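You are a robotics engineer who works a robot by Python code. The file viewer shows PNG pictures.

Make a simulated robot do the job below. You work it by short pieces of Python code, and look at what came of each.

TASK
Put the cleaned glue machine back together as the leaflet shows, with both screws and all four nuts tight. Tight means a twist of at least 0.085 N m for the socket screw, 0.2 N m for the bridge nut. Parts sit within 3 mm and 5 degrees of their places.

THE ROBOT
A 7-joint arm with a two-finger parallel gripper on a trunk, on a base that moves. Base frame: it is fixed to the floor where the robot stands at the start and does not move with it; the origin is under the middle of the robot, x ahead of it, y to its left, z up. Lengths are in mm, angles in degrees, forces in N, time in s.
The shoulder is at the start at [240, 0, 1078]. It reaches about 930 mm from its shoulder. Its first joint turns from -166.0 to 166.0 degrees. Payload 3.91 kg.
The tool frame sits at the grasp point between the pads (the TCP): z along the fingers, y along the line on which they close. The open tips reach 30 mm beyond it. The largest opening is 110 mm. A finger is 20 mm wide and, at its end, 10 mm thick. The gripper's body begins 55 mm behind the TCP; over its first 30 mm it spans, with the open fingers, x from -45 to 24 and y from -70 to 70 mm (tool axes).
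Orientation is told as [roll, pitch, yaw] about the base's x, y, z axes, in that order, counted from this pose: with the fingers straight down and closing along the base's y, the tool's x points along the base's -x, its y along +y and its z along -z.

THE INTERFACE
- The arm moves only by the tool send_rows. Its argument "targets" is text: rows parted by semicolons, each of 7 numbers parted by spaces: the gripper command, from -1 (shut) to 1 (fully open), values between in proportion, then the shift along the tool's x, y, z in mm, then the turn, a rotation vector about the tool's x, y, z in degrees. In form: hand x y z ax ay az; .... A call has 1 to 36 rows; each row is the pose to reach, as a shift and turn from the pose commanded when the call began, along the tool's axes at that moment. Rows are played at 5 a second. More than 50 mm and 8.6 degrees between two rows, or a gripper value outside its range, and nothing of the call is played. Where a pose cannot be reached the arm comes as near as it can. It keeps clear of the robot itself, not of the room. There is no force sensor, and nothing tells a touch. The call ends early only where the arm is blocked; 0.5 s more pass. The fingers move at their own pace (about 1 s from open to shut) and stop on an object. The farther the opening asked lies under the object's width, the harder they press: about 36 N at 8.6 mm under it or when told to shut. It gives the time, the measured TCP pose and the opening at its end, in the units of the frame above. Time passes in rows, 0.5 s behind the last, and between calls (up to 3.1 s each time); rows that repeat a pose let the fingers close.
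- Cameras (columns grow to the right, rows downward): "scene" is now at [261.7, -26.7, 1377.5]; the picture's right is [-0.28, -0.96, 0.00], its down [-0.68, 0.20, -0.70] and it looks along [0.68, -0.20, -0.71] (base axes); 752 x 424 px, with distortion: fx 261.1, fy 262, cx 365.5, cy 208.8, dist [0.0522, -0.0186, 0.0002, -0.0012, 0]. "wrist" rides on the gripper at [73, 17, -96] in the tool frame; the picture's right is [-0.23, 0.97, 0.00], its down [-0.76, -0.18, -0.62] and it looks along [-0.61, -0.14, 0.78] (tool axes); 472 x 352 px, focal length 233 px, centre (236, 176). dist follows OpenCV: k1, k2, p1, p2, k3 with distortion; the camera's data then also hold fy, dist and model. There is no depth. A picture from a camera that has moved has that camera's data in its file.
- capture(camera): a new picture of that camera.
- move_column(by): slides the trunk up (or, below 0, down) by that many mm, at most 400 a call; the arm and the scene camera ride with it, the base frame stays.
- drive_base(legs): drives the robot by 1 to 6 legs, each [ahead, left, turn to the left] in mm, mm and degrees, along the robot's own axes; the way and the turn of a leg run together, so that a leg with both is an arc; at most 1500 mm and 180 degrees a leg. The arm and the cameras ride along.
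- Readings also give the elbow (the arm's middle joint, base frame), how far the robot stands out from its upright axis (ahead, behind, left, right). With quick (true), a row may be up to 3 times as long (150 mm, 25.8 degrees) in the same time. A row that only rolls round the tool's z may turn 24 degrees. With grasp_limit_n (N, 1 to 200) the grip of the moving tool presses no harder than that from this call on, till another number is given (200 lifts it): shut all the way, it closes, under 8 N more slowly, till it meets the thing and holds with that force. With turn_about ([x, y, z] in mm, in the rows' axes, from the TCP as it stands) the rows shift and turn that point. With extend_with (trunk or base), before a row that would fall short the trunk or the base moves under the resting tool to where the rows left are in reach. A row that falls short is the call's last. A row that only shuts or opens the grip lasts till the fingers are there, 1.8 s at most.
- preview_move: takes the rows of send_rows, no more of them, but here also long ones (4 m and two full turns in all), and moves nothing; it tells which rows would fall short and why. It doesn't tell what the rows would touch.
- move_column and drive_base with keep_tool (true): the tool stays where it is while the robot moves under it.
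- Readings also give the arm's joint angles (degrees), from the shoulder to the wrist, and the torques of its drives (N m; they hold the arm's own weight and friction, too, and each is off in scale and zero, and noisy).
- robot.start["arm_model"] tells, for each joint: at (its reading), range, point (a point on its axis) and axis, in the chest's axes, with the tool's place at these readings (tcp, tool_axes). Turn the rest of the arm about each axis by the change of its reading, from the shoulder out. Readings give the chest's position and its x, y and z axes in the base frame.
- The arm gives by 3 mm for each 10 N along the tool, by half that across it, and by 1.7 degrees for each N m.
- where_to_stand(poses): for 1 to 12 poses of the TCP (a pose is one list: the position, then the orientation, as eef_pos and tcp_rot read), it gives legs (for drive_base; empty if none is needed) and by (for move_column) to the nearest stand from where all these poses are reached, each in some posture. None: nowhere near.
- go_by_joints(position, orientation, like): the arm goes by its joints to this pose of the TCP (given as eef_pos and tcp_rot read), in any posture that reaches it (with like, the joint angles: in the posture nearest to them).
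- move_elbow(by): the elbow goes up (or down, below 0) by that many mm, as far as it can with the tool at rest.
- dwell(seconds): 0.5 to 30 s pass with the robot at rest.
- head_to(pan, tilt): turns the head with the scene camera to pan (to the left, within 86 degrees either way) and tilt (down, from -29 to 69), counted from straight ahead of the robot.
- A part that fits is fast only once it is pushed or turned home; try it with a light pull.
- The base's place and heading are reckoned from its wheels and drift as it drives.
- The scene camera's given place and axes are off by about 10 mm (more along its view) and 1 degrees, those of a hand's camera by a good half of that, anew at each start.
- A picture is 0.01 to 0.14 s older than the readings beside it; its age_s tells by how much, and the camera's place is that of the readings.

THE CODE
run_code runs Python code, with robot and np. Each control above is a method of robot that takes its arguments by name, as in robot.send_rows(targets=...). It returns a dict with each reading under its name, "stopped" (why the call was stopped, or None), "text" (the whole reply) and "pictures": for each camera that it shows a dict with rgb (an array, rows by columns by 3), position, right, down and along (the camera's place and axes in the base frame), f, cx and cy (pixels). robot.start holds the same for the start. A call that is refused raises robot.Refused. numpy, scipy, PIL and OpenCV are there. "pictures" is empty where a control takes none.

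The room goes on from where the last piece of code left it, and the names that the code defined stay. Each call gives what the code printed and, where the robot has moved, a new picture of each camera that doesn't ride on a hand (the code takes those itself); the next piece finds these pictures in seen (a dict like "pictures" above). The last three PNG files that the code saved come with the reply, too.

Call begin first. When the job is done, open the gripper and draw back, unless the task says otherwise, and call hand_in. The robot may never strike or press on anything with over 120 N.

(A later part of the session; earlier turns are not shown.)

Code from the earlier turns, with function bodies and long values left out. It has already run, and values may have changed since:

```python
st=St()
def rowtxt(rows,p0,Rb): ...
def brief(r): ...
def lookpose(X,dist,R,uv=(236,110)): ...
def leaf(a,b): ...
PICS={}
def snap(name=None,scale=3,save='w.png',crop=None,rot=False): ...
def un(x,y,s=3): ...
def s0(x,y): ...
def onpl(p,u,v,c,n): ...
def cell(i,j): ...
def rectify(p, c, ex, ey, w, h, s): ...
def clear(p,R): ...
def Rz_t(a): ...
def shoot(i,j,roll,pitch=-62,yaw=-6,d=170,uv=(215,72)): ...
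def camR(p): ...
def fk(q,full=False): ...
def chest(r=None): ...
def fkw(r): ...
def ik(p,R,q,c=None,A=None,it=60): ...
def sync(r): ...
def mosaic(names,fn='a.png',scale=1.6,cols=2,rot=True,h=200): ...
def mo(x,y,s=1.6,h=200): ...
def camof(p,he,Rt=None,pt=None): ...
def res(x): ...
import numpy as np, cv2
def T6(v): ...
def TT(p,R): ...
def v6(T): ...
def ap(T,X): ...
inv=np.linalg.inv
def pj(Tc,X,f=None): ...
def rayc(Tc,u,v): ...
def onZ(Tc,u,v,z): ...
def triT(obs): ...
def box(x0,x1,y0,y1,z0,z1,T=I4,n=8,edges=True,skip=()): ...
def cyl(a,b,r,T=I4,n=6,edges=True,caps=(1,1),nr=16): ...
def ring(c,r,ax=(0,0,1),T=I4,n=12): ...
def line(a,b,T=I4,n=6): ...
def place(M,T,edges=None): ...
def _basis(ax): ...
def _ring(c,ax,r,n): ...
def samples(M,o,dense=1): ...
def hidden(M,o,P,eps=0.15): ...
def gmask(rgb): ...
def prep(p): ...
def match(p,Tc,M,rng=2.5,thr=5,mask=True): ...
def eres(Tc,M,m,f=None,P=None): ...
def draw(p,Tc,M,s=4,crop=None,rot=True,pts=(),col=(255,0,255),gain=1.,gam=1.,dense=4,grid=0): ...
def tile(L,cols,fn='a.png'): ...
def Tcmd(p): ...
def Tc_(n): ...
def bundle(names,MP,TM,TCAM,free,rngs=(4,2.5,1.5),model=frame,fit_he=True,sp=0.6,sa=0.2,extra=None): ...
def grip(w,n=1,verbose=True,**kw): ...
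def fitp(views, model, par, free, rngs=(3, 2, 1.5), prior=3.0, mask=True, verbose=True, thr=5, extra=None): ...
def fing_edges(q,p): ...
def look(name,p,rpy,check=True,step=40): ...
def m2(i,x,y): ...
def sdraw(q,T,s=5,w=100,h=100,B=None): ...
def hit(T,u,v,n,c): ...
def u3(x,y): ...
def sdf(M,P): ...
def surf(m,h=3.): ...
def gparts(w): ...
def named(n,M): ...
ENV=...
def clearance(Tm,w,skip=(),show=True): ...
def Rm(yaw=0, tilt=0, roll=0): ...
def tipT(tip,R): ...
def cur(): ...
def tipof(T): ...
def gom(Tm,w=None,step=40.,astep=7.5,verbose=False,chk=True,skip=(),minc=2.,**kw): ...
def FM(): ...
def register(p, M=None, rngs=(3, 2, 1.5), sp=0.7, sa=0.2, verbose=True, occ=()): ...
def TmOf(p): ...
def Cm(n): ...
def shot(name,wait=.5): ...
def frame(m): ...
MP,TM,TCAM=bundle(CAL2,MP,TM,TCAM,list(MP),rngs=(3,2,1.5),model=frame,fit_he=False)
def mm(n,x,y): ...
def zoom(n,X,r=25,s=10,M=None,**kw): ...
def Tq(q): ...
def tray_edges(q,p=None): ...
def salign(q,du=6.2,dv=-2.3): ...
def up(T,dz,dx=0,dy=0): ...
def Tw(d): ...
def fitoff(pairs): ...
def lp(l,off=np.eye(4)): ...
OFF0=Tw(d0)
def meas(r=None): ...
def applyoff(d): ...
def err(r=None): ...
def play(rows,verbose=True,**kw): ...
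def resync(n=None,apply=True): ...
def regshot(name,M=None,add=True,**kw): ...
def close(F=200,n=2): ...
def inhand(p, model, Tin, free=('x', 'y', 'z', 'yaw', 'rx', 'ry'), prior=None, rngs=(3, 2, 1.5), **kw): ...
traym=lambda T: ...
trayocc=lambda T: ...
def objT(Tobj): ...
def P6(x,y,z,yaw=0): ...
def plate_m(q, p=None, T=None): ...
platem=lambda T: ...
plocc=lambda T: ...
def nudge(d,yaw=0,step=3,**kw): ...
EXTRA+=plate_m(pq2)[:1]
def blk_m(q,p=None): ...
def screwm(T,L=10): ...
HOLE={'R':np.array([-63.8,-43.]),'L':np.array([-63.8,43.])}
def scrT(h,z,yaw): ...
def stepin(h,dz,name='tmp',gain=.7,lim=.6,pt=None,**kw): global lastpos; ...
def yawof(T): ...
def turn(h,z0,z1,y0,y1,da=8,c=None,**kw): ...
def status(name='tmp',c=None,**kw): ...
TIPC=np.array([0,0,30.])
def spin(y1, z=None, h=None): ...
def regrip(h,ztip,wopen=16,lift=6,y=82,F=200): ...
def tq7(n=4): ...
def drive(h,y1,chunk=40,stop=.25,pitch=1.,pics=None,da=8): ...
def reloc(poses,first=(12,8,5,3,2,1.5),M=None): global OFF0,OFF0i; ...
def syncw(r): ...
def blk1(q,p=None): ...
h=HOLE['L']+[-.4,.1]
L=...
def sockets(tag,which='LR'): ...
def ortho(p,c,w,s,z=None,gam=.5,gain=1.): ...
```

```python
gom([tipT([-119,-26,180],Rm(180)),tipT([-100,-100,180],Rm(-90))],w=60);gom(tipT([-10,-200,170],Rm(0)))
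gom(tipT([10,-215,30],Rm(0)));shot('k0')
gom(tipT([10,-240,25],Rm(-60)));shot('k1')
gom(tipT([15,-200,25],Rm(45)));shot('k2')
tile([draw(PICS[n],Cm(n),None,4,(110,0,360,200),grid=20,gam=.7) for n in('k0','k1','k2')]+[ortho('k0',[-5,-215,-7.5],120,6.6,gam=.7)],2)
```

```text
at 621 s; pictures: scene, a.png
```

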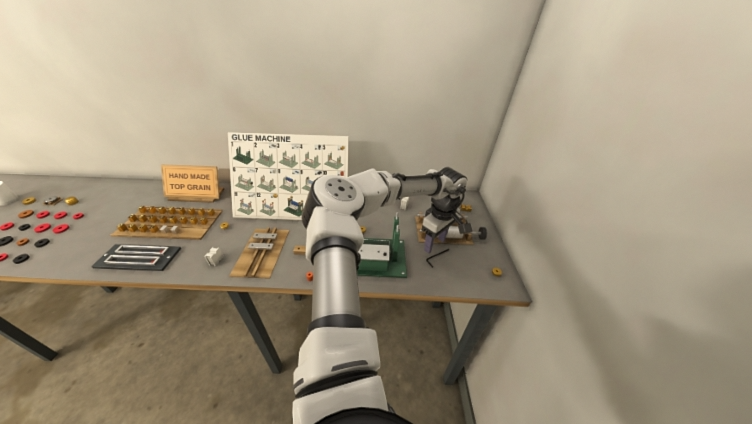

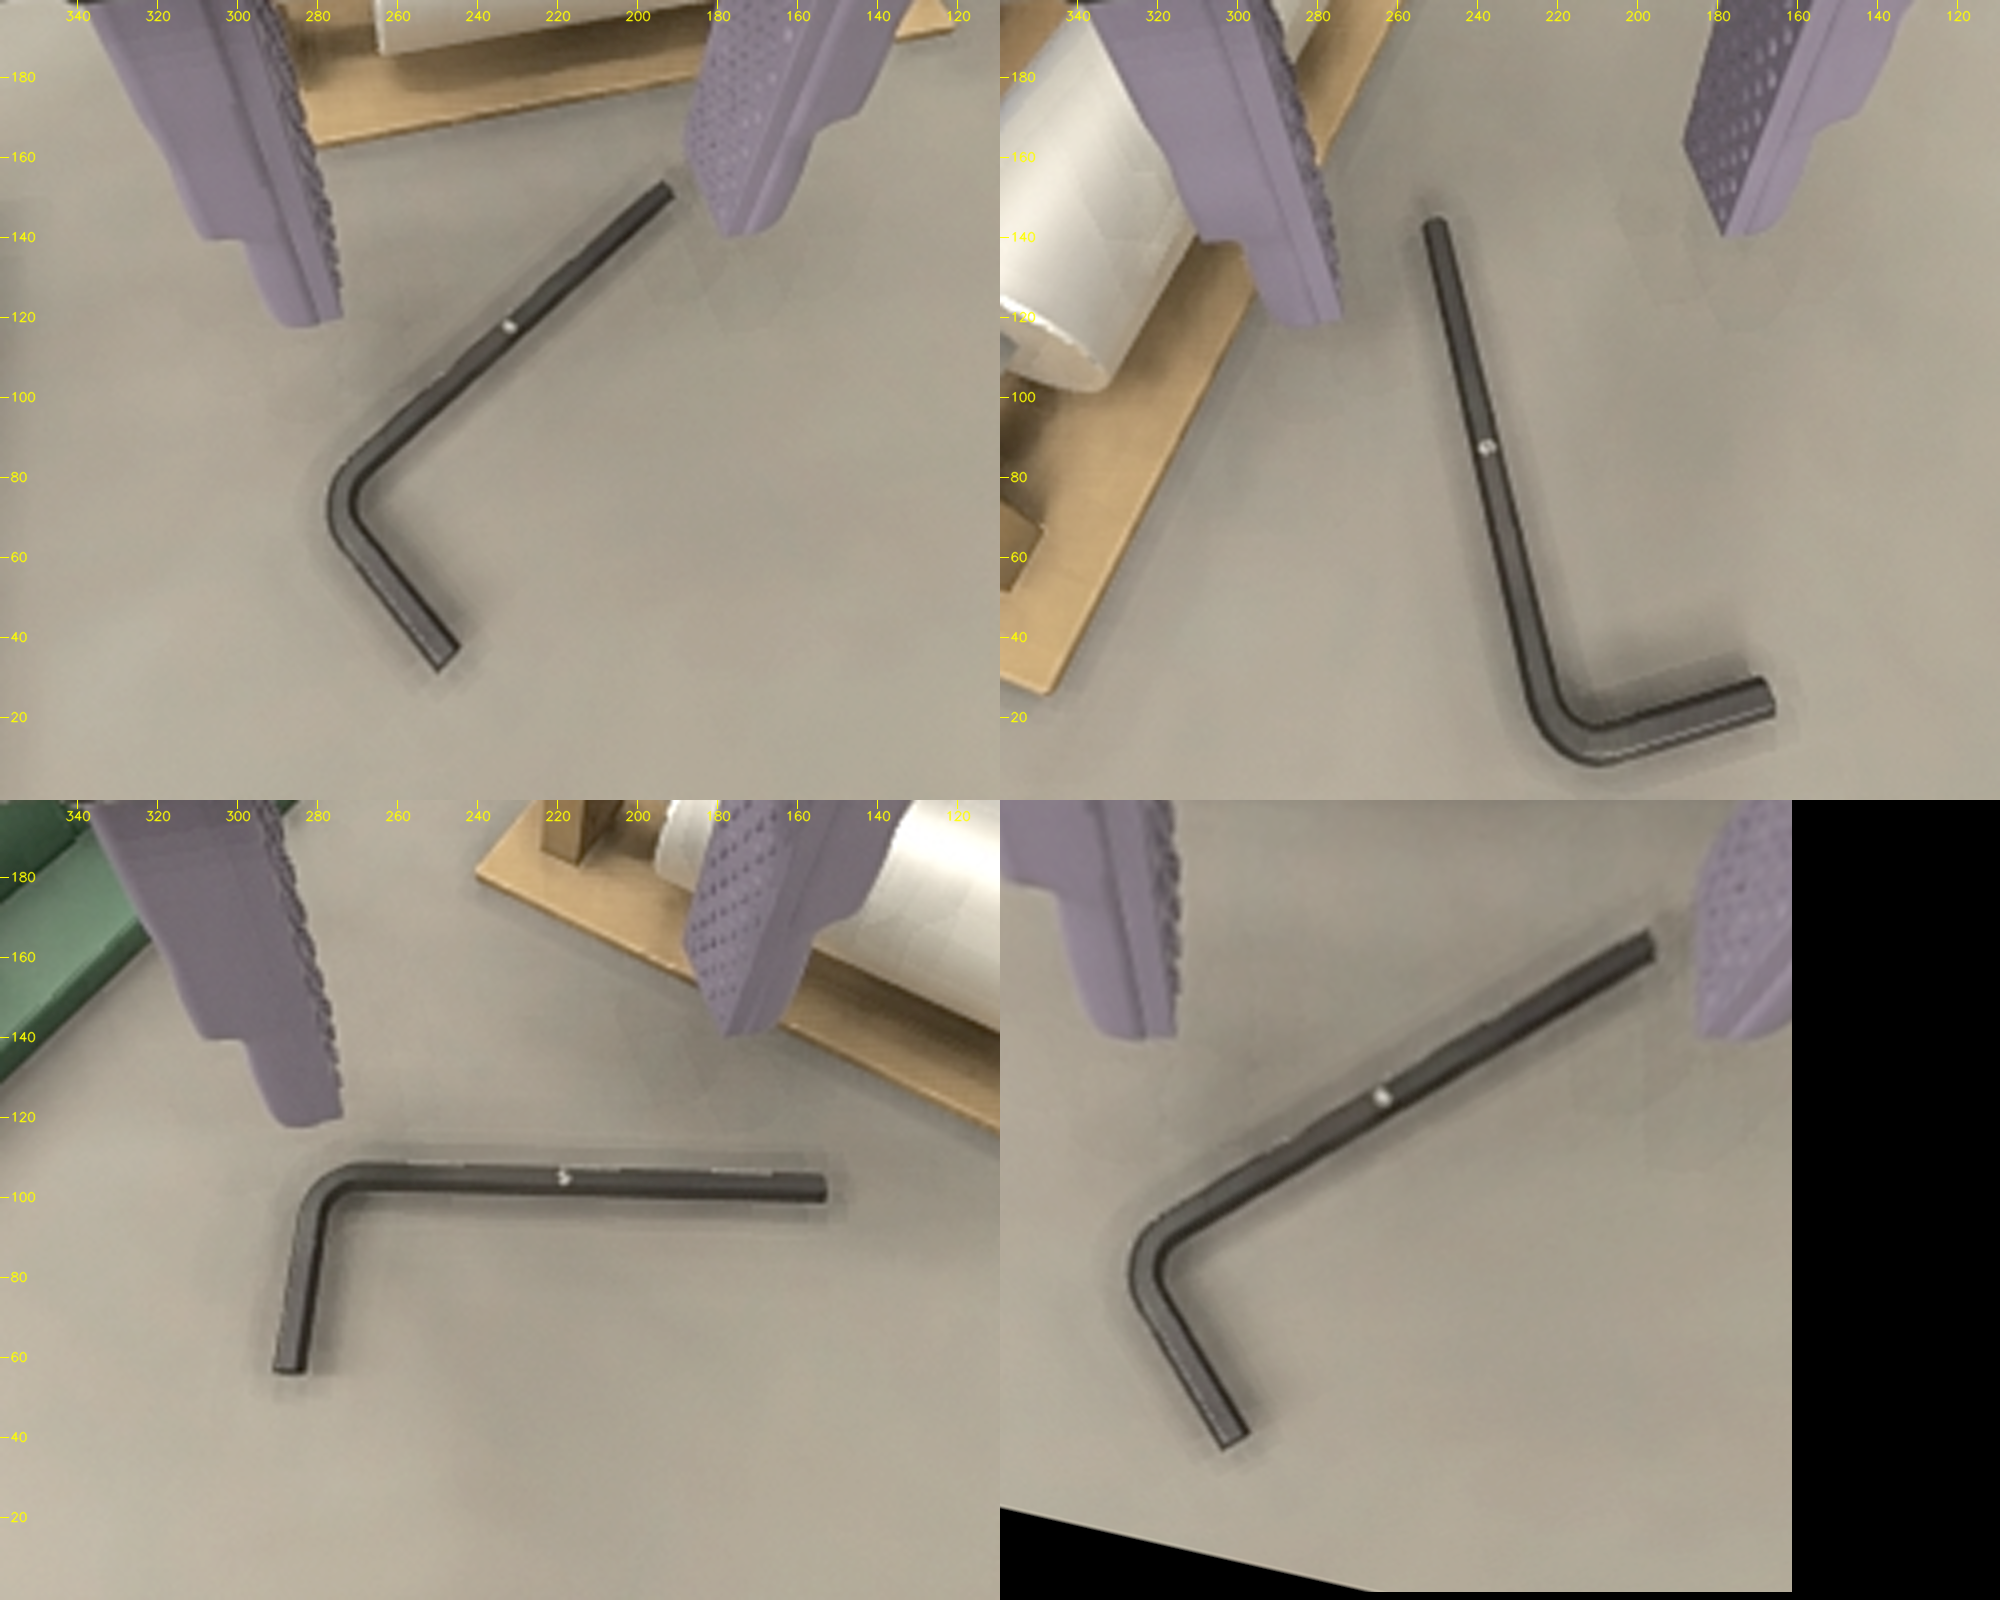

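```python
def key_m(q,p=None,T=None,r=None):
    # origin: crossing of the axes; x along the long arm; -y along the short arm
    T=Tq(q) if T is None else T;r=r or q['r']
    return [cyl((10,0,0),(q['L'],0,0),r,T,n=24,caps=(0,1),nr=8),cyl((0,-10,0),(0,-q['S'],0),r,T,n=12,caps=(0,1),nr=8)]
kq=dict(x=-13.2,y=-174,z=-7.5,yaw=-59.9,L=92,S=33.4,r=2.7)
KV=[(PICS[n],Cm(n)) for n in('k0','k1','k2')]
kq=fitp(KV,key_m,kq,list(kq),rngs=(4,3,2,1.5))
tile([draw(PICS[n],Cm(n),key_m(kq),4,(130,0,295,165),gam=.7,dense=1) for n in('k0','k1','k2')],3)
KEY0=dict(kq)
Gk=tipT([60,0,-2.1],Rm(0));Tin=inv(Gk)
def keyT(tip,phi,lean=0):
    # key frame with the short arm pointing down, flat normal (-key z) along phi
    n=np.array([np.cos(np.radians(phi)),np.sin(np.radians(phi)),0]);y=np.array([0,0,1.]);z=-n;R=np.array([np.cross(y,z),y,z]).T
    return TT(np.array(tip,float)+R@[0,kq['S'],0],R)
for k in 'LR':
  for phi in (20,0,-30,-60):
    T=objT(keyT([*HOLE[k],65],phi));Tw_=OFF0@TM@T
    qs,e=ik(Tw_[:3,3],Tw_[:3,:3],st.last['joint angles']);print(k,phi,tipof(T),clearance(T,5,show=False)[:2],qs,round(e,1))
```

```text
n 241 med 0.40 x=-14.71(0.07) y=-174.86(0.03) z=-8.31(0.11) yaw=-59.28(0.07) L=91.74(0.14) S=32.38(0.10) r=2.70(0.02)
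L 20 [-41.16 -12.66  97.38] [(12.8, 'fR', 'screw'), (32.4, 'body', 'plate')] [ -17.    110.29  147.    127.47  -10.01 -108.96  -61.96] 0.0
L 0 [-61.55 -17.    97.38] [(18.2, 'fR', 'plate'), (33.7, 'fL', 'screw')] [-34.13 108.47 147.   134.09  23.17 -96.75 -52.8 ] 0.0
L -30 [-91.83 -10.01  97.38] [(23.4, 'fR', 'plate'), (38.2, 'fL', 'plate')] [-56.31 109.85 147.   130.1   68.27 -64.77 -65.13] 0.0
L -60 [-114.56   11.18   97.38] [(33.1, 'fR', 'plate'), (44.8, 'fL', 'plate')] [ -91.05   69.15  109.42  112.17 -164.    -38.72 -166.08] 0.0
R 20 [-41.16 -98.61  97.38] [(10.5, 'fL', 'frame'), (10.5, 'fR', 'frame')] [  -1.24  110.78  147.    122.49  -24.74 -110.69  -65.55] 0.0
R 0 [ -61.55 -102.95   97.38] [(26.9, 'fL', 'frame'), (26.9, 'fR', 'frame')] [ -15.63  109.17  147.    132.1     7.31 -105.02  -56.74] 0.0
R -30 [-91.83 -95.96  97.38] [(37.7, 'fR', 'plate'), (48.6, 'fL', 'plate')] [-41.79 108.7  147.   133.58  53.65 -73.77 -55.94] 0.0
R -60 [-114.56  -74.77   97.38] [(36.2, 'fR', 'plate'), (46.4, 'cam', 'plate')] [ -85.19   67.62  112.38  119.44 -164.    -24.98 -164.01] 0.0
at 621 s; pictures: a.png
```

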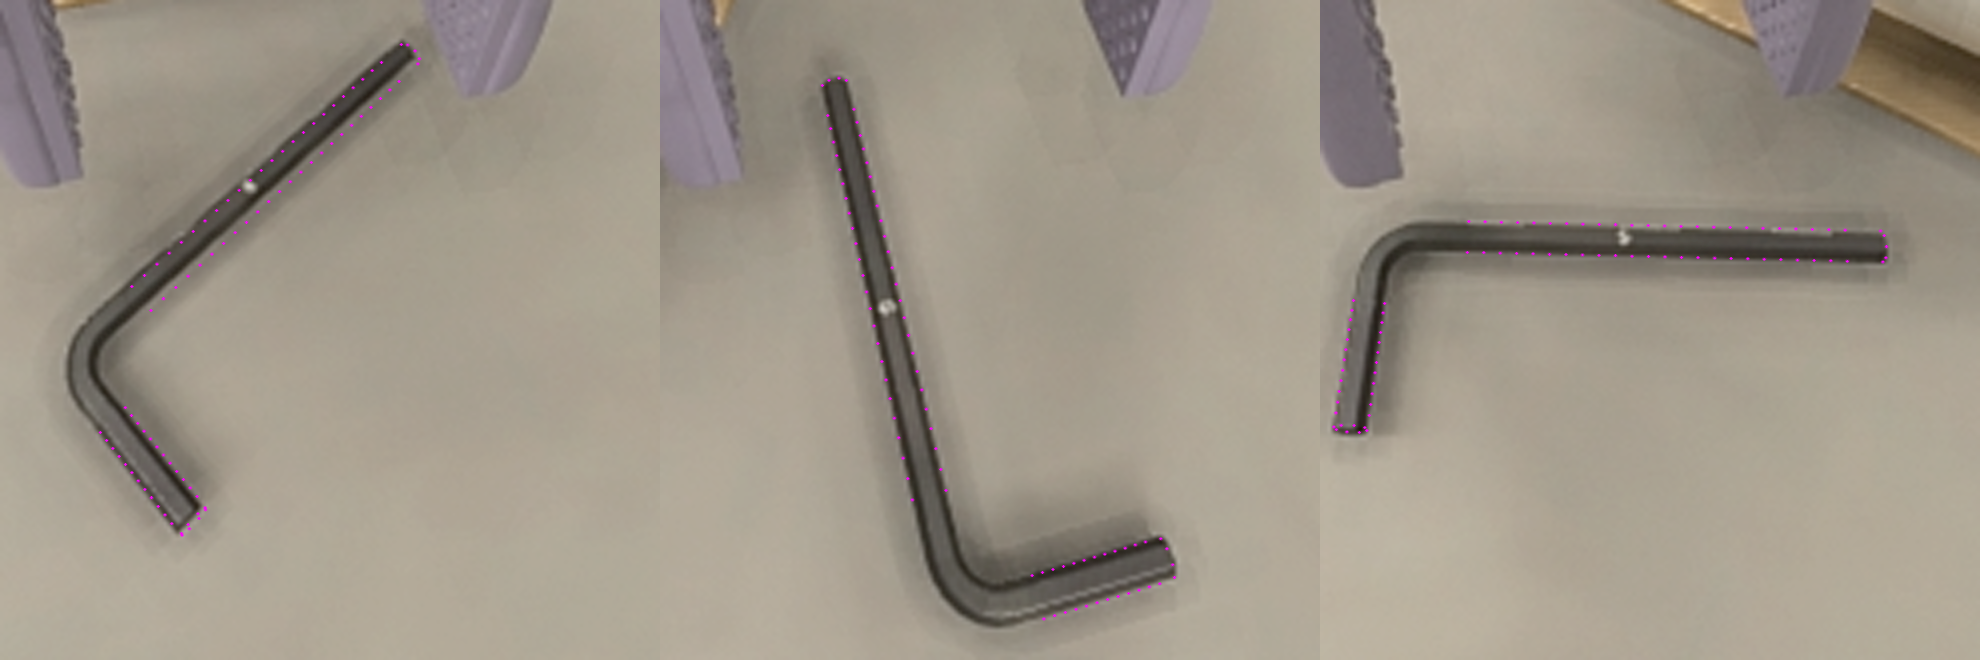

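```python
kq.update(z=-7.6)
q=fitp([KV[1]],key_m,kq,['x','y','yaw'])
gom([up(cur(),15),up(Tq(q)@Gk,20)],w=16);p=shot('k3');q=fitp([(p,Cm(p))],key_m,q,['x','y','yaw'])
gom(up(Tq(q)@Gk,4),step=8);p=shot('k4');q=fitp([(p,Cm(p))],key_m,q,['x','y','z','yaw'],prior=dict(z=1));print(st.last['joint torques'])
T0=Tq(q)@Gk
for dz in (2,1,0,-1,-2):
    gom(up(T0,dz),step=3,chk=False);p=shot('k5');q=fitp([(p,Cm(p))],key_m,q,['x','y','z','yaw'],prior=dict(z=1),verbose=False);tq=st.last['joint torques'];print(dz,tipof(cur())[2],ap(inv(Tq(q)),tipof(cur())),tq)
    if dz==2: tq0=np.array(tq)
    if abs(tq[2]-tq0[2])+abs(tq[1]-tq0[1])>1.8: break
tile([draw(p,Cm(p),key_m(q),4,(130,0,330,200),gam=.7,dense=1)],1)
```

```text
n 80 med 0.06 x=-14.65(0.08) y=-175.02(0.04) yaw=-59.19(0.08)
n 71 med 0.08 x=-14.24(0.08) y=-174.63(0.04) yaw=-59.27(0.09)
n 73 med 0.10 x=-14.64(0.10) y=-174.57(0.09) z=-7.66(0.45) yaw=-59.33(0.09)
[-0.51, 16.72, -9.29, -0.87, -0.11, -0.02, 0.03]
2 -7.759533821802506 [60.2   0.35 -0.13] [-0.55, 16.48, -9.41, -0.5, -0.1, -0.04, 0.05]
WARN tip [  15.97 -226.17   -8.76] err [ 0.34  0.96  2.6  -0.22  0.02  0.23] open 15.4 J [-9.4, 91.3, 105.9, 70.1, -97.0, -75.5, 4.3]
1 -8.759533821802506 [60.23  0.32 -0.46] [-0.48, 16.73, -9.3, -0.81, -0.07, -0.01, 0.06]
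0 -9.759533821802506 [60.1  -0.05 -1.38] [-0.47, 16.61, -9.18, -0.82, -0.11, -0.01, 0.04]
-1 -10.759533821802393 [60.1  -0.05 -2.41] [-0.47, 16.57, -9.34, -0.99, -0.04, 0.01, 0.04]
-2 -11.759533821802393 [60.08 -0.04 -3.1 ] [-0.62, 15.79, -8.07, -0.86, -0.15, 0.06, 0.02]
at 631 s; pictures: scene, a.png
```

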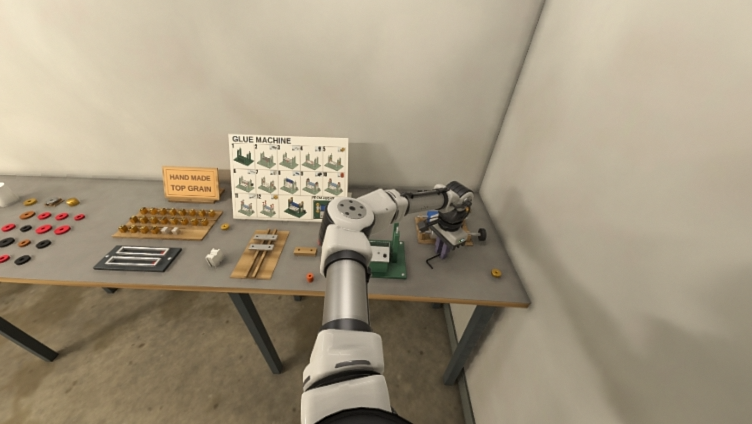

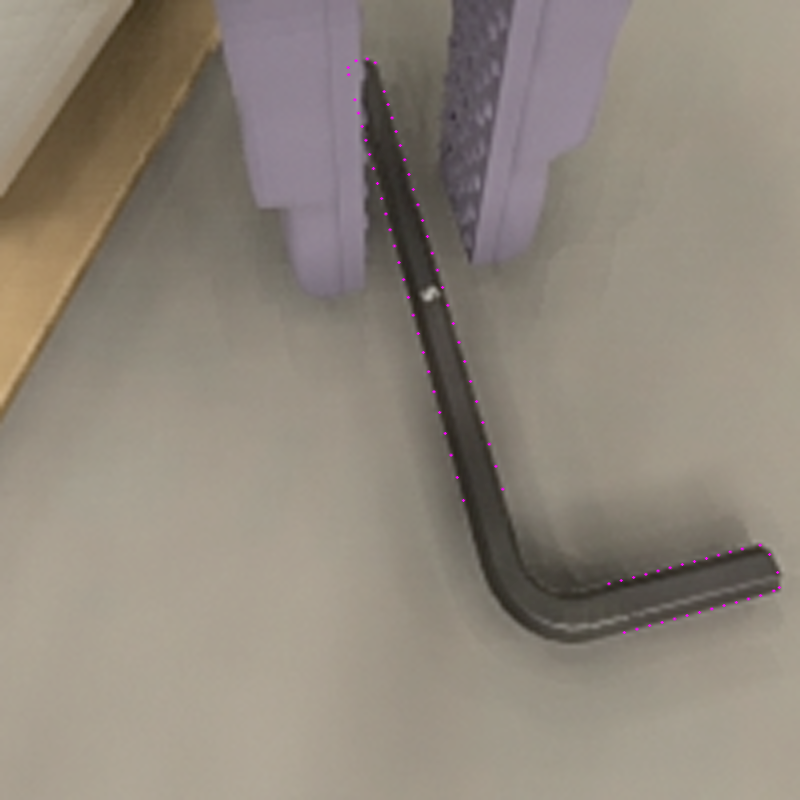

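```python
gom(up(T0,-1.3),step=3,chk=False);KEYPICK=cur()
close(200,3);p=shot('k6');Tin=inv(cur())@Tq(q)
gom(up(cur(),6),step=2,chk=False);p=shot('k7');print(st.last['opening'])
st.last=robot.dwell(seconds=3);p=shot('k8');print(st.last['opening'])
tile([draw(PICS[n],TCAM,key_m(kq,T=Tin),3,(110,0,330,200),gam=.7,dense=1) for n in('k6','k7','k8')],3)
```

```text
closed 4.4 err [ 0.08 -1.25  1.5  -0.17 -0.07  0.23]
4.4
4.4
at 638 s; pictures: scene, a.png
```

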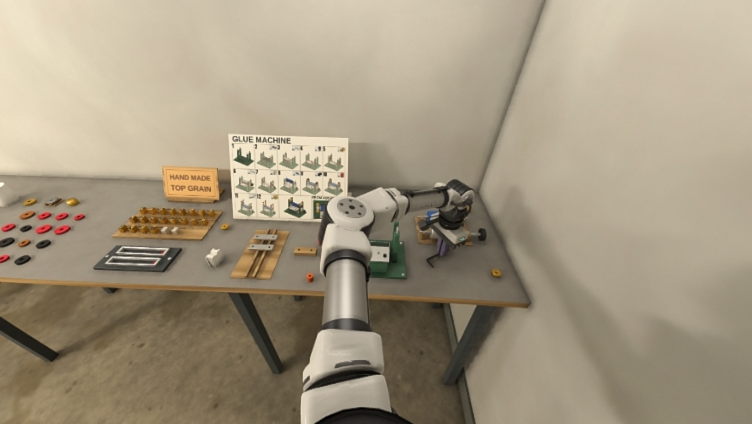

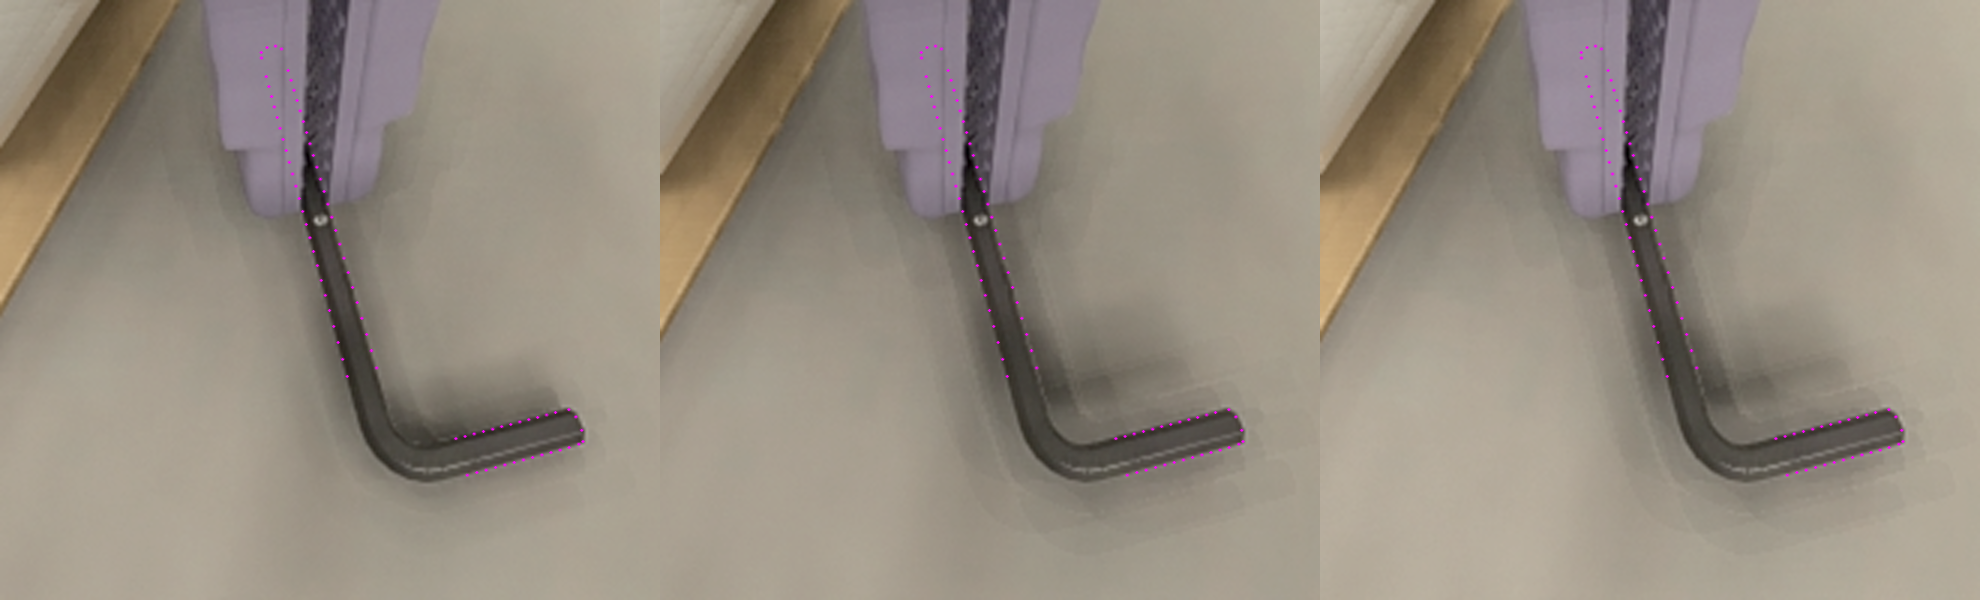

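```python
keym=lambda T:key_m(kq,T=T)
Tin=inhand(PICS['k8'],keym,Tin,prior=dict(x=.5,y=.5,z=.3,yaw=.5,rx=.3,ry=.2));KTIP=ap(Tin,[0,-kq['S'],0]);print(KTIP,v6(Tin))
gom(up(cur(),60),step=15,chk=False);gom(tipT([-60,-215,170],Rm(-59)))
def pv(Ts):
    way=[((TM@T)[:3,3],(TM@T)[:3,:3],st.g) for T in Ts];return robot.preview_move(targets=rowtxt(way,st.p,st.R))['text']
path=[objT(keyT([-100,-100,170],-9)),objT(keyT([*HOLE['R'],75],-9)),objT(keyT([*HOLE['R'],65],-60)),objT(keyT([*HOLE['L'],75],4)),objT(keyT([*HOLE['L'],65],-50))]
print(pv(path));print(brief(st.last),st.last['elbow'],st.last['chest position'])
```

```text
n 51 med 0.12 x=0.17(0.07) y=0.21(0.11) z=0.08(0.27) yaw=0.00(0.17) rx=-0.07(0.29) ry=0.04(0.20)
[ 59.93 -32.09  27.47] [  59.9     0.3    27.51    0.07 -179.96   -0.12]
every row is in reach
t=641 pos=[720.1, -327.6, 1012.3] rot=[0.0, 0.1, -63.9] open=4.4 J=[-19.9, 108.5, 94.0, 90.4, -108.6, -86.1, -5.3] stopped=None [561.9, -2.8, 1229.9] [128.6, -87.0, 1119.1]
at 641 s; pictures: scene
```

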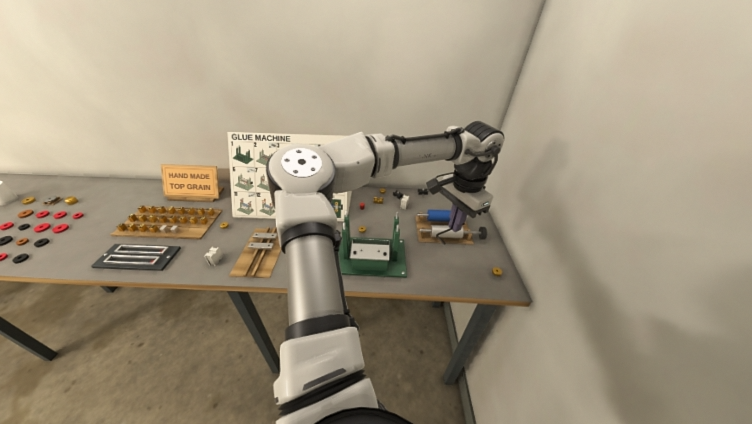

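```python
gom(objT(keyT([-100,-100,170],-9)),verbose=True,astep=6)
gom(objT(keyT([*HOLE['R'],100],-9)),verbose=True,step=20);p=regshot('k9',sp=1.5,sa=.3)
Ti=inhand(p,keym,Tin,prior=dict(x=.5,y=.5,z=.3,yaw=.5,rx=.5,ry=.3));print(ap(p['Tm'],KTIP),st.last['elbow'])
tile([draw(p,Cm(p),FM()+keym(p['Tm']@Tin),3,dense=1)],1)
```

```text
tip [-106.96 -159.55  202.13] err [ 0.24  0.38  2.1   0.06 -0.   -0.16] open 4.4 J [-33.7, 106.9, 120.4, 146.5, 11.9, -97.5, -30.8]
 tip [ -70.61 -102.5   132.13] err [-0.45 -0.11  1.43  0.17  0.08 -0.16] open 4.4 J [-41.0, 101.3, 131.1, 138.4, 26.8, -87.7, -35.0]
reg n 178 med 0.25 dtip [ 0.76 -0.9   0.58] drot [ 0.11  0.46 -0.45] sd [0.09 0.12 0.17]
n 52 med 0.24 x=-0.14(0.07) y=0.10(0.11) z=-0.06(0.27) yaw=-0.16(0.17) rx=0.01(0.44) ry=0.03(0.30)
[-62.68 -43.84 100.64] [511.7, 127.5, 1162.6]
at 647 s; pictures: scene, a.png
```

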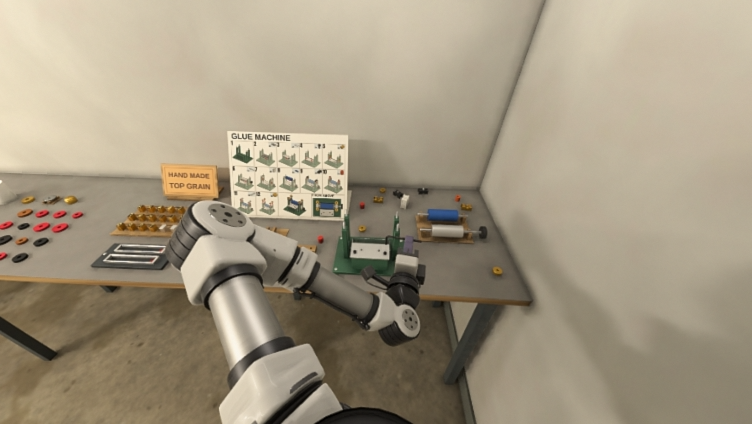

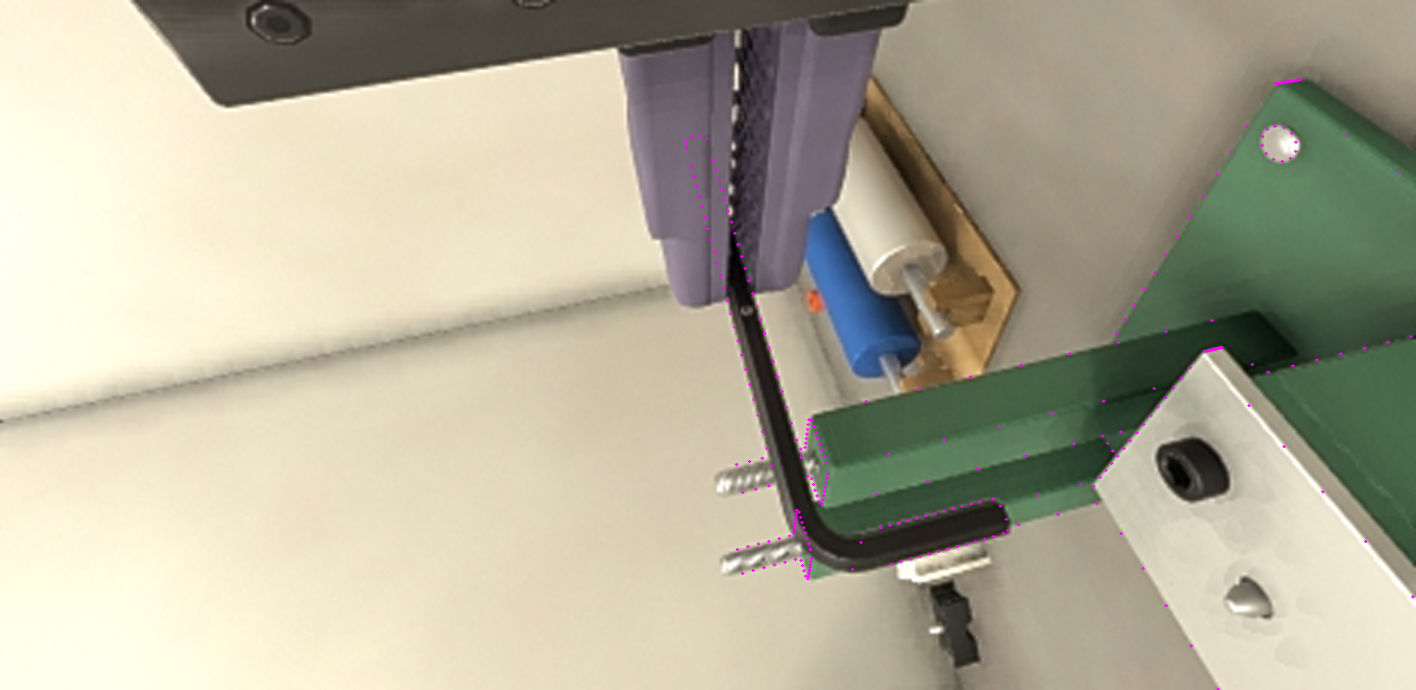

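```python
HOLE['L']=np.array([-63.7,43.0]);HOLE['R']=np.array([-63.7,-42.8])
HEADS=[cyl((*HOLE[k],62),(*HOLE[k],67.8),4.7,n=2) for k in 'LR'];EXTRA+=HEADS
keyocc=lambda T:[dict(m,edges=False) for m in key_m(kq,T=T,r=4.2)]+[cyl((10,0,0),(0,-10,0),5.5,T,edges=False)]
def kstat(name='tmp',show=True):
    global Tin_now
    p=shot(name);register(p,sp=1.5,sa=.35,verbose=False,occ=keyocc(cur()@Tin));register(p,sp=1.5,sa=.35,verbose=False,occ=keyocc(p['Tm']@Tin),rngs=(4,2.5,1.5,1.2))
    Tin_now=inhand(p,keym,Tin,prior=dict(x=.5,y=.5,z=.3,yaw=.7,rx=1,ry=.7),verbose=False)
    K=p['Tm']@Tin;n=-K[:3,2];p['ktip']=ap(p['Tm'],KTIP)
    if show: print('tip',p['ktip'],'cmd',ap(cur(),KTIP),'phi %.1f'%np.degrees(np.arctan2(n[1],n[0])),'axis',K[:2,1]*57.3,'slip',v6(inv(Tin)@Tin_now),'w',st.last['opening'],'tq',st.last['joint torques'])
    return p
def kzoom(p,h,s=12,M=None): return np.rot90(zoom(p,[*h,68],20,s,M,gam=.55,dense=1),-1).copy()
phi=-9.;c=np.r_[HOLE['R']-[1,-1],76.]
gom(objT(keyT(c,phi)),step=10);p=kstat('k10');L=[kzoom(p,HOLE['R'])]
c[:2]+=HOLE['R']-p['ktip'][:2];c[2]+=70.5-p['ktip'][2]
gom(objT(keyT(c,phi)),step=4);p=kstat('k11');L+=[kzoom(p,HOLE['R']),kzoom(p,HOLE['R'],M=HEADS+keym(p['Tm']@Tin))]
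tile(L,3)
```

```text
tip [-64.28 -42.22  77.3 ] cmd [-64.7 -41.8  76. ] phi -9.5 axis [ 0.3  -0.12] slip [-0.09  0.19 -0.01 -0.4   0.08 -0.27] w 4.4 tq [-0.6, 10.88, -7.39, 1.96, 1.26, -0.93, 0.09]
tip [-63.51 -42.88  70.2 ] cmd [-64.12 -42.38  69.2 ] phi -9.5 axis [ 0.24 -0.03] slip [-0.04  0.2  -0.08  0.06 -0.07 -0.27] w 4.4 tq [-0.74, 10.87, -7.09, 2.28, 1.29, -0.9, 0.07]
at 650 s; pictures: scene, a.png
```

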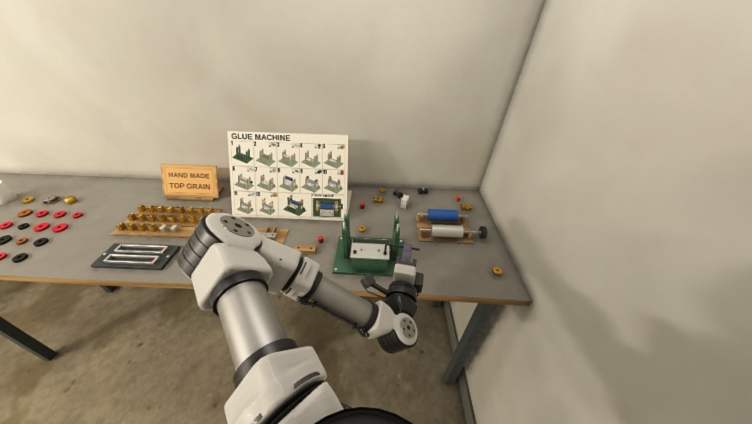

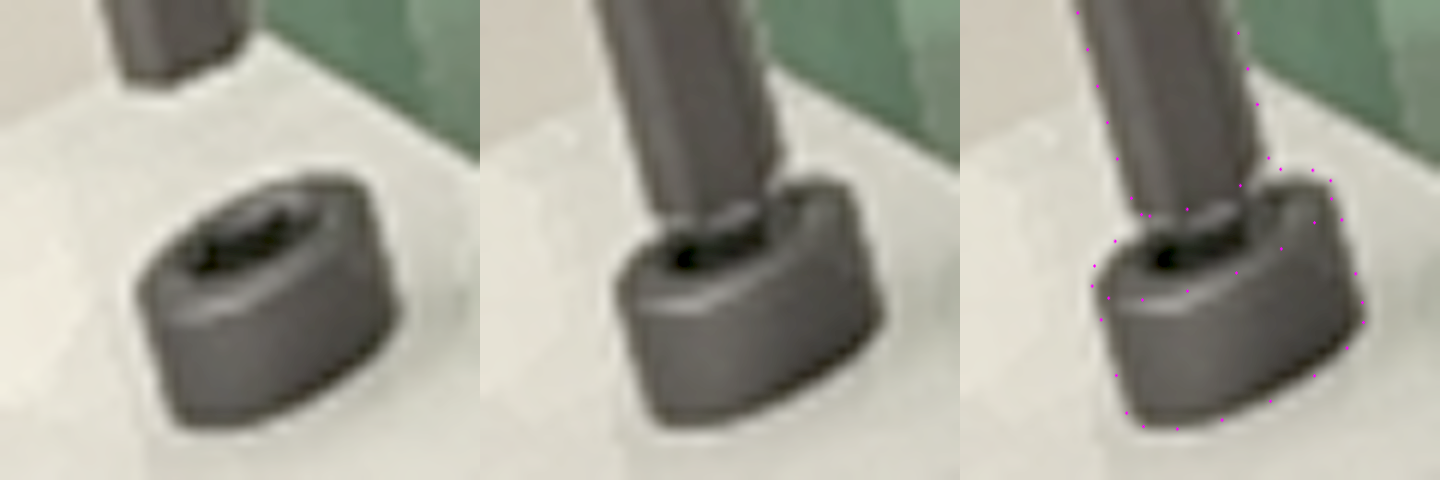

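```python
L=[];phi=-8.5;off=p['ktip'][2]-c[2];c[:2]+=(HOLE['R']-p['ktip'][:2])*.6
for i,dz in enumerate((-1.5,-1,-1,-1,-1,-.8)):
    c[2]+=dz;gom(objT(keyT(c,phi)),step=2);p=kstat('k12_%d'%i);L+=[kzoom(p,HOLE['R'])]
    tipnow=ap(p['Tm']@Tin_now,[0,-kq['S'],0]);print('   tip by key',tipnow)
    if tipnow[2]-c[2]-off>1.1: break
tile(L,3)
```

```text
tip [-64.04 -42.88  68.97] cmd [-64.23 -42.34  67.7 ] phi -9.0 axis [ 0.23 -0.01] slip [ 0.04  0.25 -0.15  0.69 -0.13 -0.36] w 4.4 tq [-0.71, 11.33, -7.39, 2.19, 1.33, -0.9, 0.03]
   tip by key [-63.48 -42.8   69.22]
tip [-64.07 -42.82  68.01] cmd [-64.23 -42.34  66.7 ] phi -9.0 axis [ 0.28 -0.03] slip [ 0.02  0.23 -0.11  0.43 -0.13 -0.32] w 4.4 tq [-0.6, 11.2, -7.26, 2.12, 1.25, -0.91, 0.05]
   tip by key [-63.7  -42.71  68.25]
tip [-63.82 -42.91  67.24] cmd [-64.23 -42.34  65.7 ] phi -9.1 axis [ 0.16 -0.07] slip [-0.06  0.22 -0.02 -0.48 -0.04 -0.26] w 4.4 tq [-0.54, 11.02, -6.65, 2.08, 1.06, -0.75, 0.0]
   tip by key [-64.03 -42.67  67.46]
WARN tip [ -70.67 -101.94   96.84] err [-0.64 -1.01  2.57  0.15 -0.02 -0.36] open 4.4 J [-39.7, 96.5, 134.9, 134.9, 31.2, -89.0, -35.1]
tip [-63.74 -42.79  66.91] cmd [-64.23 -42.34  64.7 ] phi -9.2 axis [-0.02 -0.1 ] slip [-0.05  0.29 -0.07 -0.23 -0.09 -0.32] w 4.4 tq [-1.66, 10.84, -5.28, 1.4, 0.13, -1.04, -0.02]
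   tip by key [-63.77 -42.55  67.2 ]
at 653 s; pictures: scene, a.png
```

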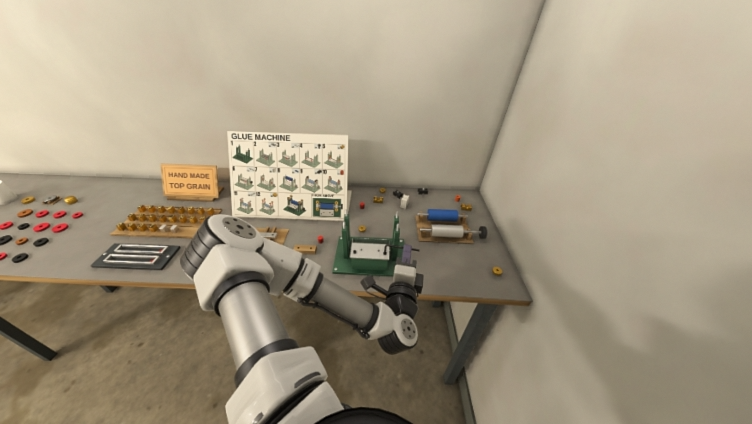

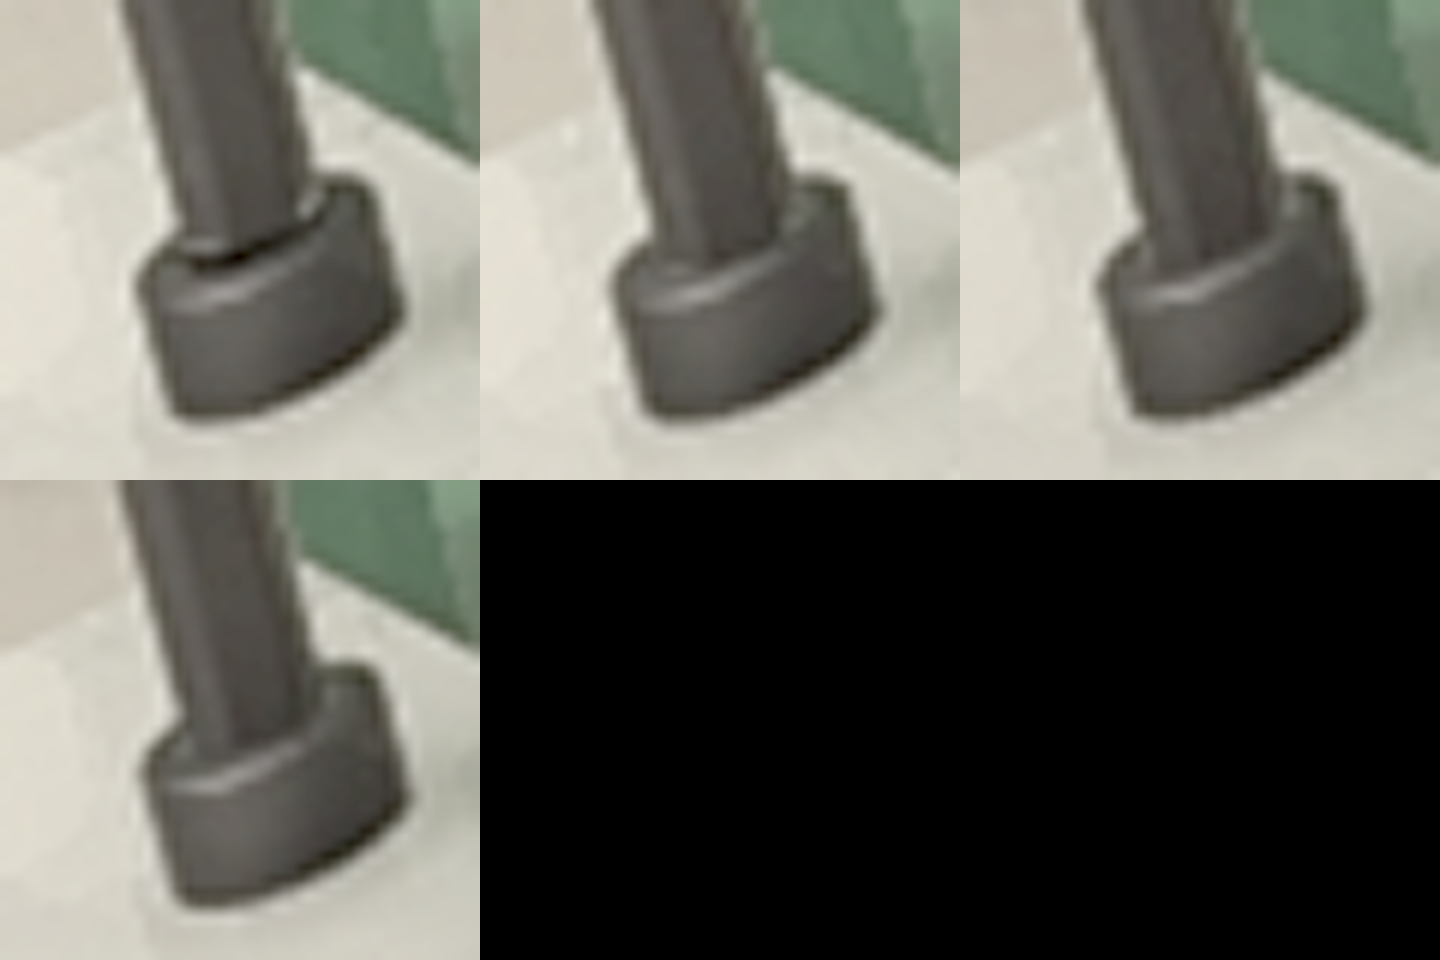

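```python
def kmove(c,phi,phi0=None,da=2.,wig=0):
    phi0=st.phi if phi0 is None else phi0;n=max(1,int(np.ceil(abs(phi-phi0)/da)),4 if wig else 1);c0=ap(cur(),KTIP);rows=[]
    for i in range(1,n+1):
        w=wig*np.array([np.cos(i*np.pi/2),np.sin(i*np.pi/2),0]) if i<n else 0
        T=TM@objT(keyT(c0+(np.array(c)-c0)*i/n+w,phi0+(phi-phi0)*i/n));rows.append((T[:3,3],T[:3,:3],st.g))
    st.phi=phi;return play(rows,False)
st.phi=phi;L=[]
for ph in (-5.5,-2.5,-8.5,-11.5,-14.5):
    kmove(c,ph,da=1,wig=.3);p=kstat('k13');L+=[kzoom(p,HOLE['R'])]
    if p['ktip'][2]<66.3: break
tile(L,3)
```

```text
tip [-63.67 -42.89  65.98] cmd [-64.23 -42.34  64.7 ] phi -5.8 axis [0.06 0.19] slip [ 0.02  0.18  0.04 -0.41 -0.02 -0.27] w 4.4 tq [-0.79, 11.33, -7.33, 2.27, 1.18, -1.01, 0.06]
at 655 s; pictures: scene, a.png
```

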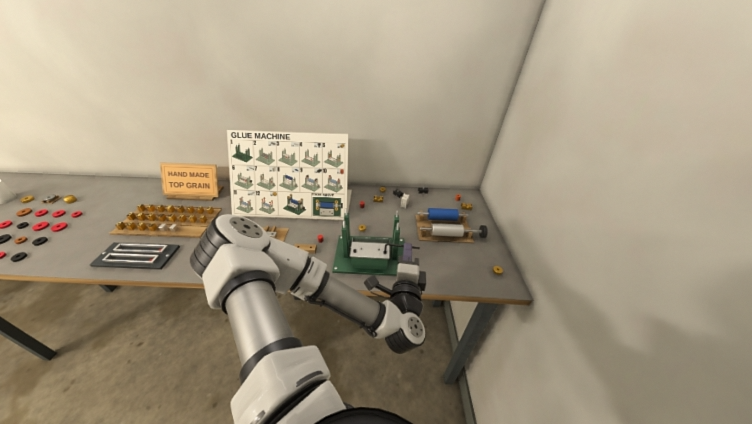

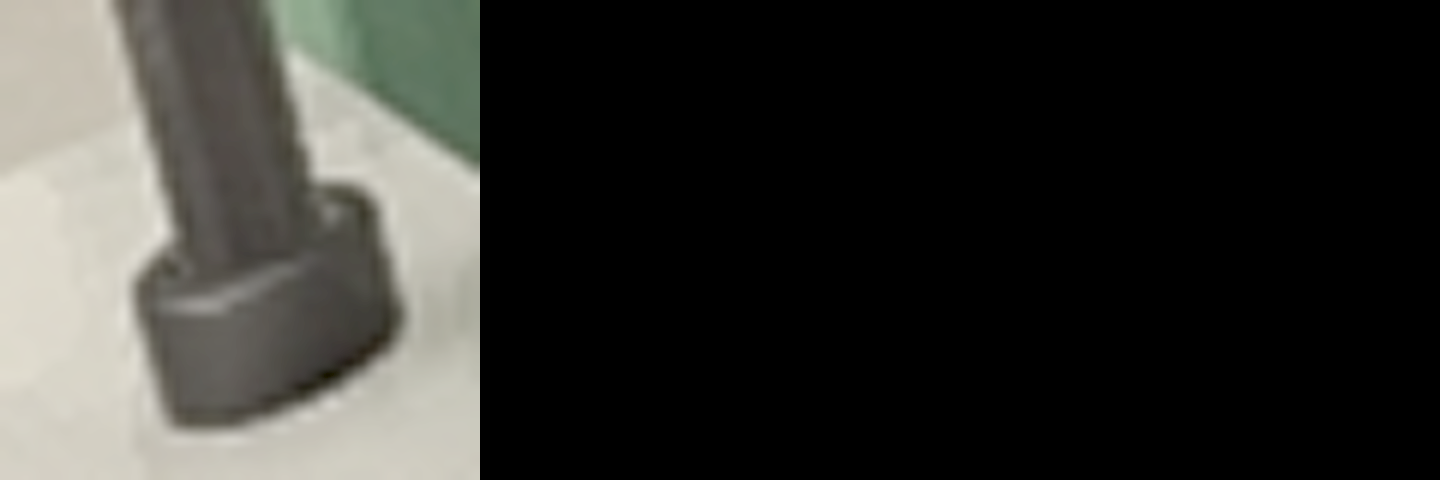

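```python
for dz in (-1,-.8,-.6):
    c[2]+=dz;kmove(c,-7);p=kstat('k14')
    if p['ktip'][2]-c[2]-1.25>.6: break
L=[]
for ph in (-10,-13,-16,-19,-22):
    kmove(c,ph,da=1.);p=kstat('k15');L+=[kzoom(p,HOLE['R'],s=8)]
    s=v6(inv(Tin)@Tin_now)
    if abs(s[4])>1.5 or abs(s[3])>3: break
tile(L,5)
```

```text
tip [-63.79 -42.81  64.99] cmd [-64.23 -42.34  63.7 ] phi -7.5 axis [0.03 0.28] slip [ 0.16  0.32 -0.24  1.62 -0.44 -0.42] w 4.4 tq [-1.61, 10.86, -6.75, 1.65, 0.81, -1.34, 0.08]
tip [-63.88 -42.86  64.65] cmd [-64.23 -42.34  62.9 ] phi -7.4 axis [0.01 0.08] slip [ 0.04  0.33 -0.05  0.08 -0.06 -0.42] w 4.4 tq [-1.26, 10.55, -6.16, 2.08, 0.56, -0.88, 0.03]
tip [-63.87 -42.93  64.41] cmd [-64.23 -42.34  62.3 ] phi -7.4 axis [-0.11 -0.  ] slip [ 0.05  0.49 -0.05  0.07 -0.06 -0.58] w 4.4 tq [-0.78, 10.26, -5.59, 1.63, 0.37, -0.59, -0.06]
tip [-63.7  -42.89  64.29] cmd [-64.23 -42.34  62.3 ] phi -10.3 axis [-0.24 -0.15] slip [ 0.06  0.54 -0.17  0.56 -0.28 -0.61] w 4.4 tq [-1.46, 10.44, -5.39, 1.39, 0.14, -0.81, -0.04]
tip [-63.81 -42.93  64.25] cmd [-64.23 -42.34  62.3 ] phi -13.5 axis [-0.09  0.03] slip [ 0.05  0.41 -0.16  0.47 -0.06 -0.45] w 4.4 tq [-1.97, 9.89, -5.44, 1.26, -0.03, -1.09, 0.01]
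tip [-63.8  -43.    64.27] cmd [-64.23 -42.34  62.3 ] phi -16.1 axis [-0.27 -0.2 ] slip [ 0.26  0.49 -0.    0.03  0.17 -0.58] w 4.4 tq [-1.28, 9.86, -4.91, 1.69, 0.05, -0.63, -0.06]
tip [-63.55 -43.01  64.36] cmd [-64.23 -42.34  62.3 ] phi -19.1 axis [-0.24 -0.23] slip [ 0.37  0.56 -0.35  2.43 -0.1  -0.75] w 4.4 tq [-1.74, 10.36, -4.9, 1.6, -0.17, -0.57, -0.02]
tip [-63.21 -43.14  64.33] cmd [-64.23 -42.34  62.3 ] phi -22.3 axis [-0.17 -0.03] slip [ 0.36  0.37 -0.35  2.44 -0.01 -0.55] w 4.4 tq [-1.26, 10.24, -4.68, 2.03, 0.06, -0.51, -0.08]
at 666 s; pictures: scene, a.png
```

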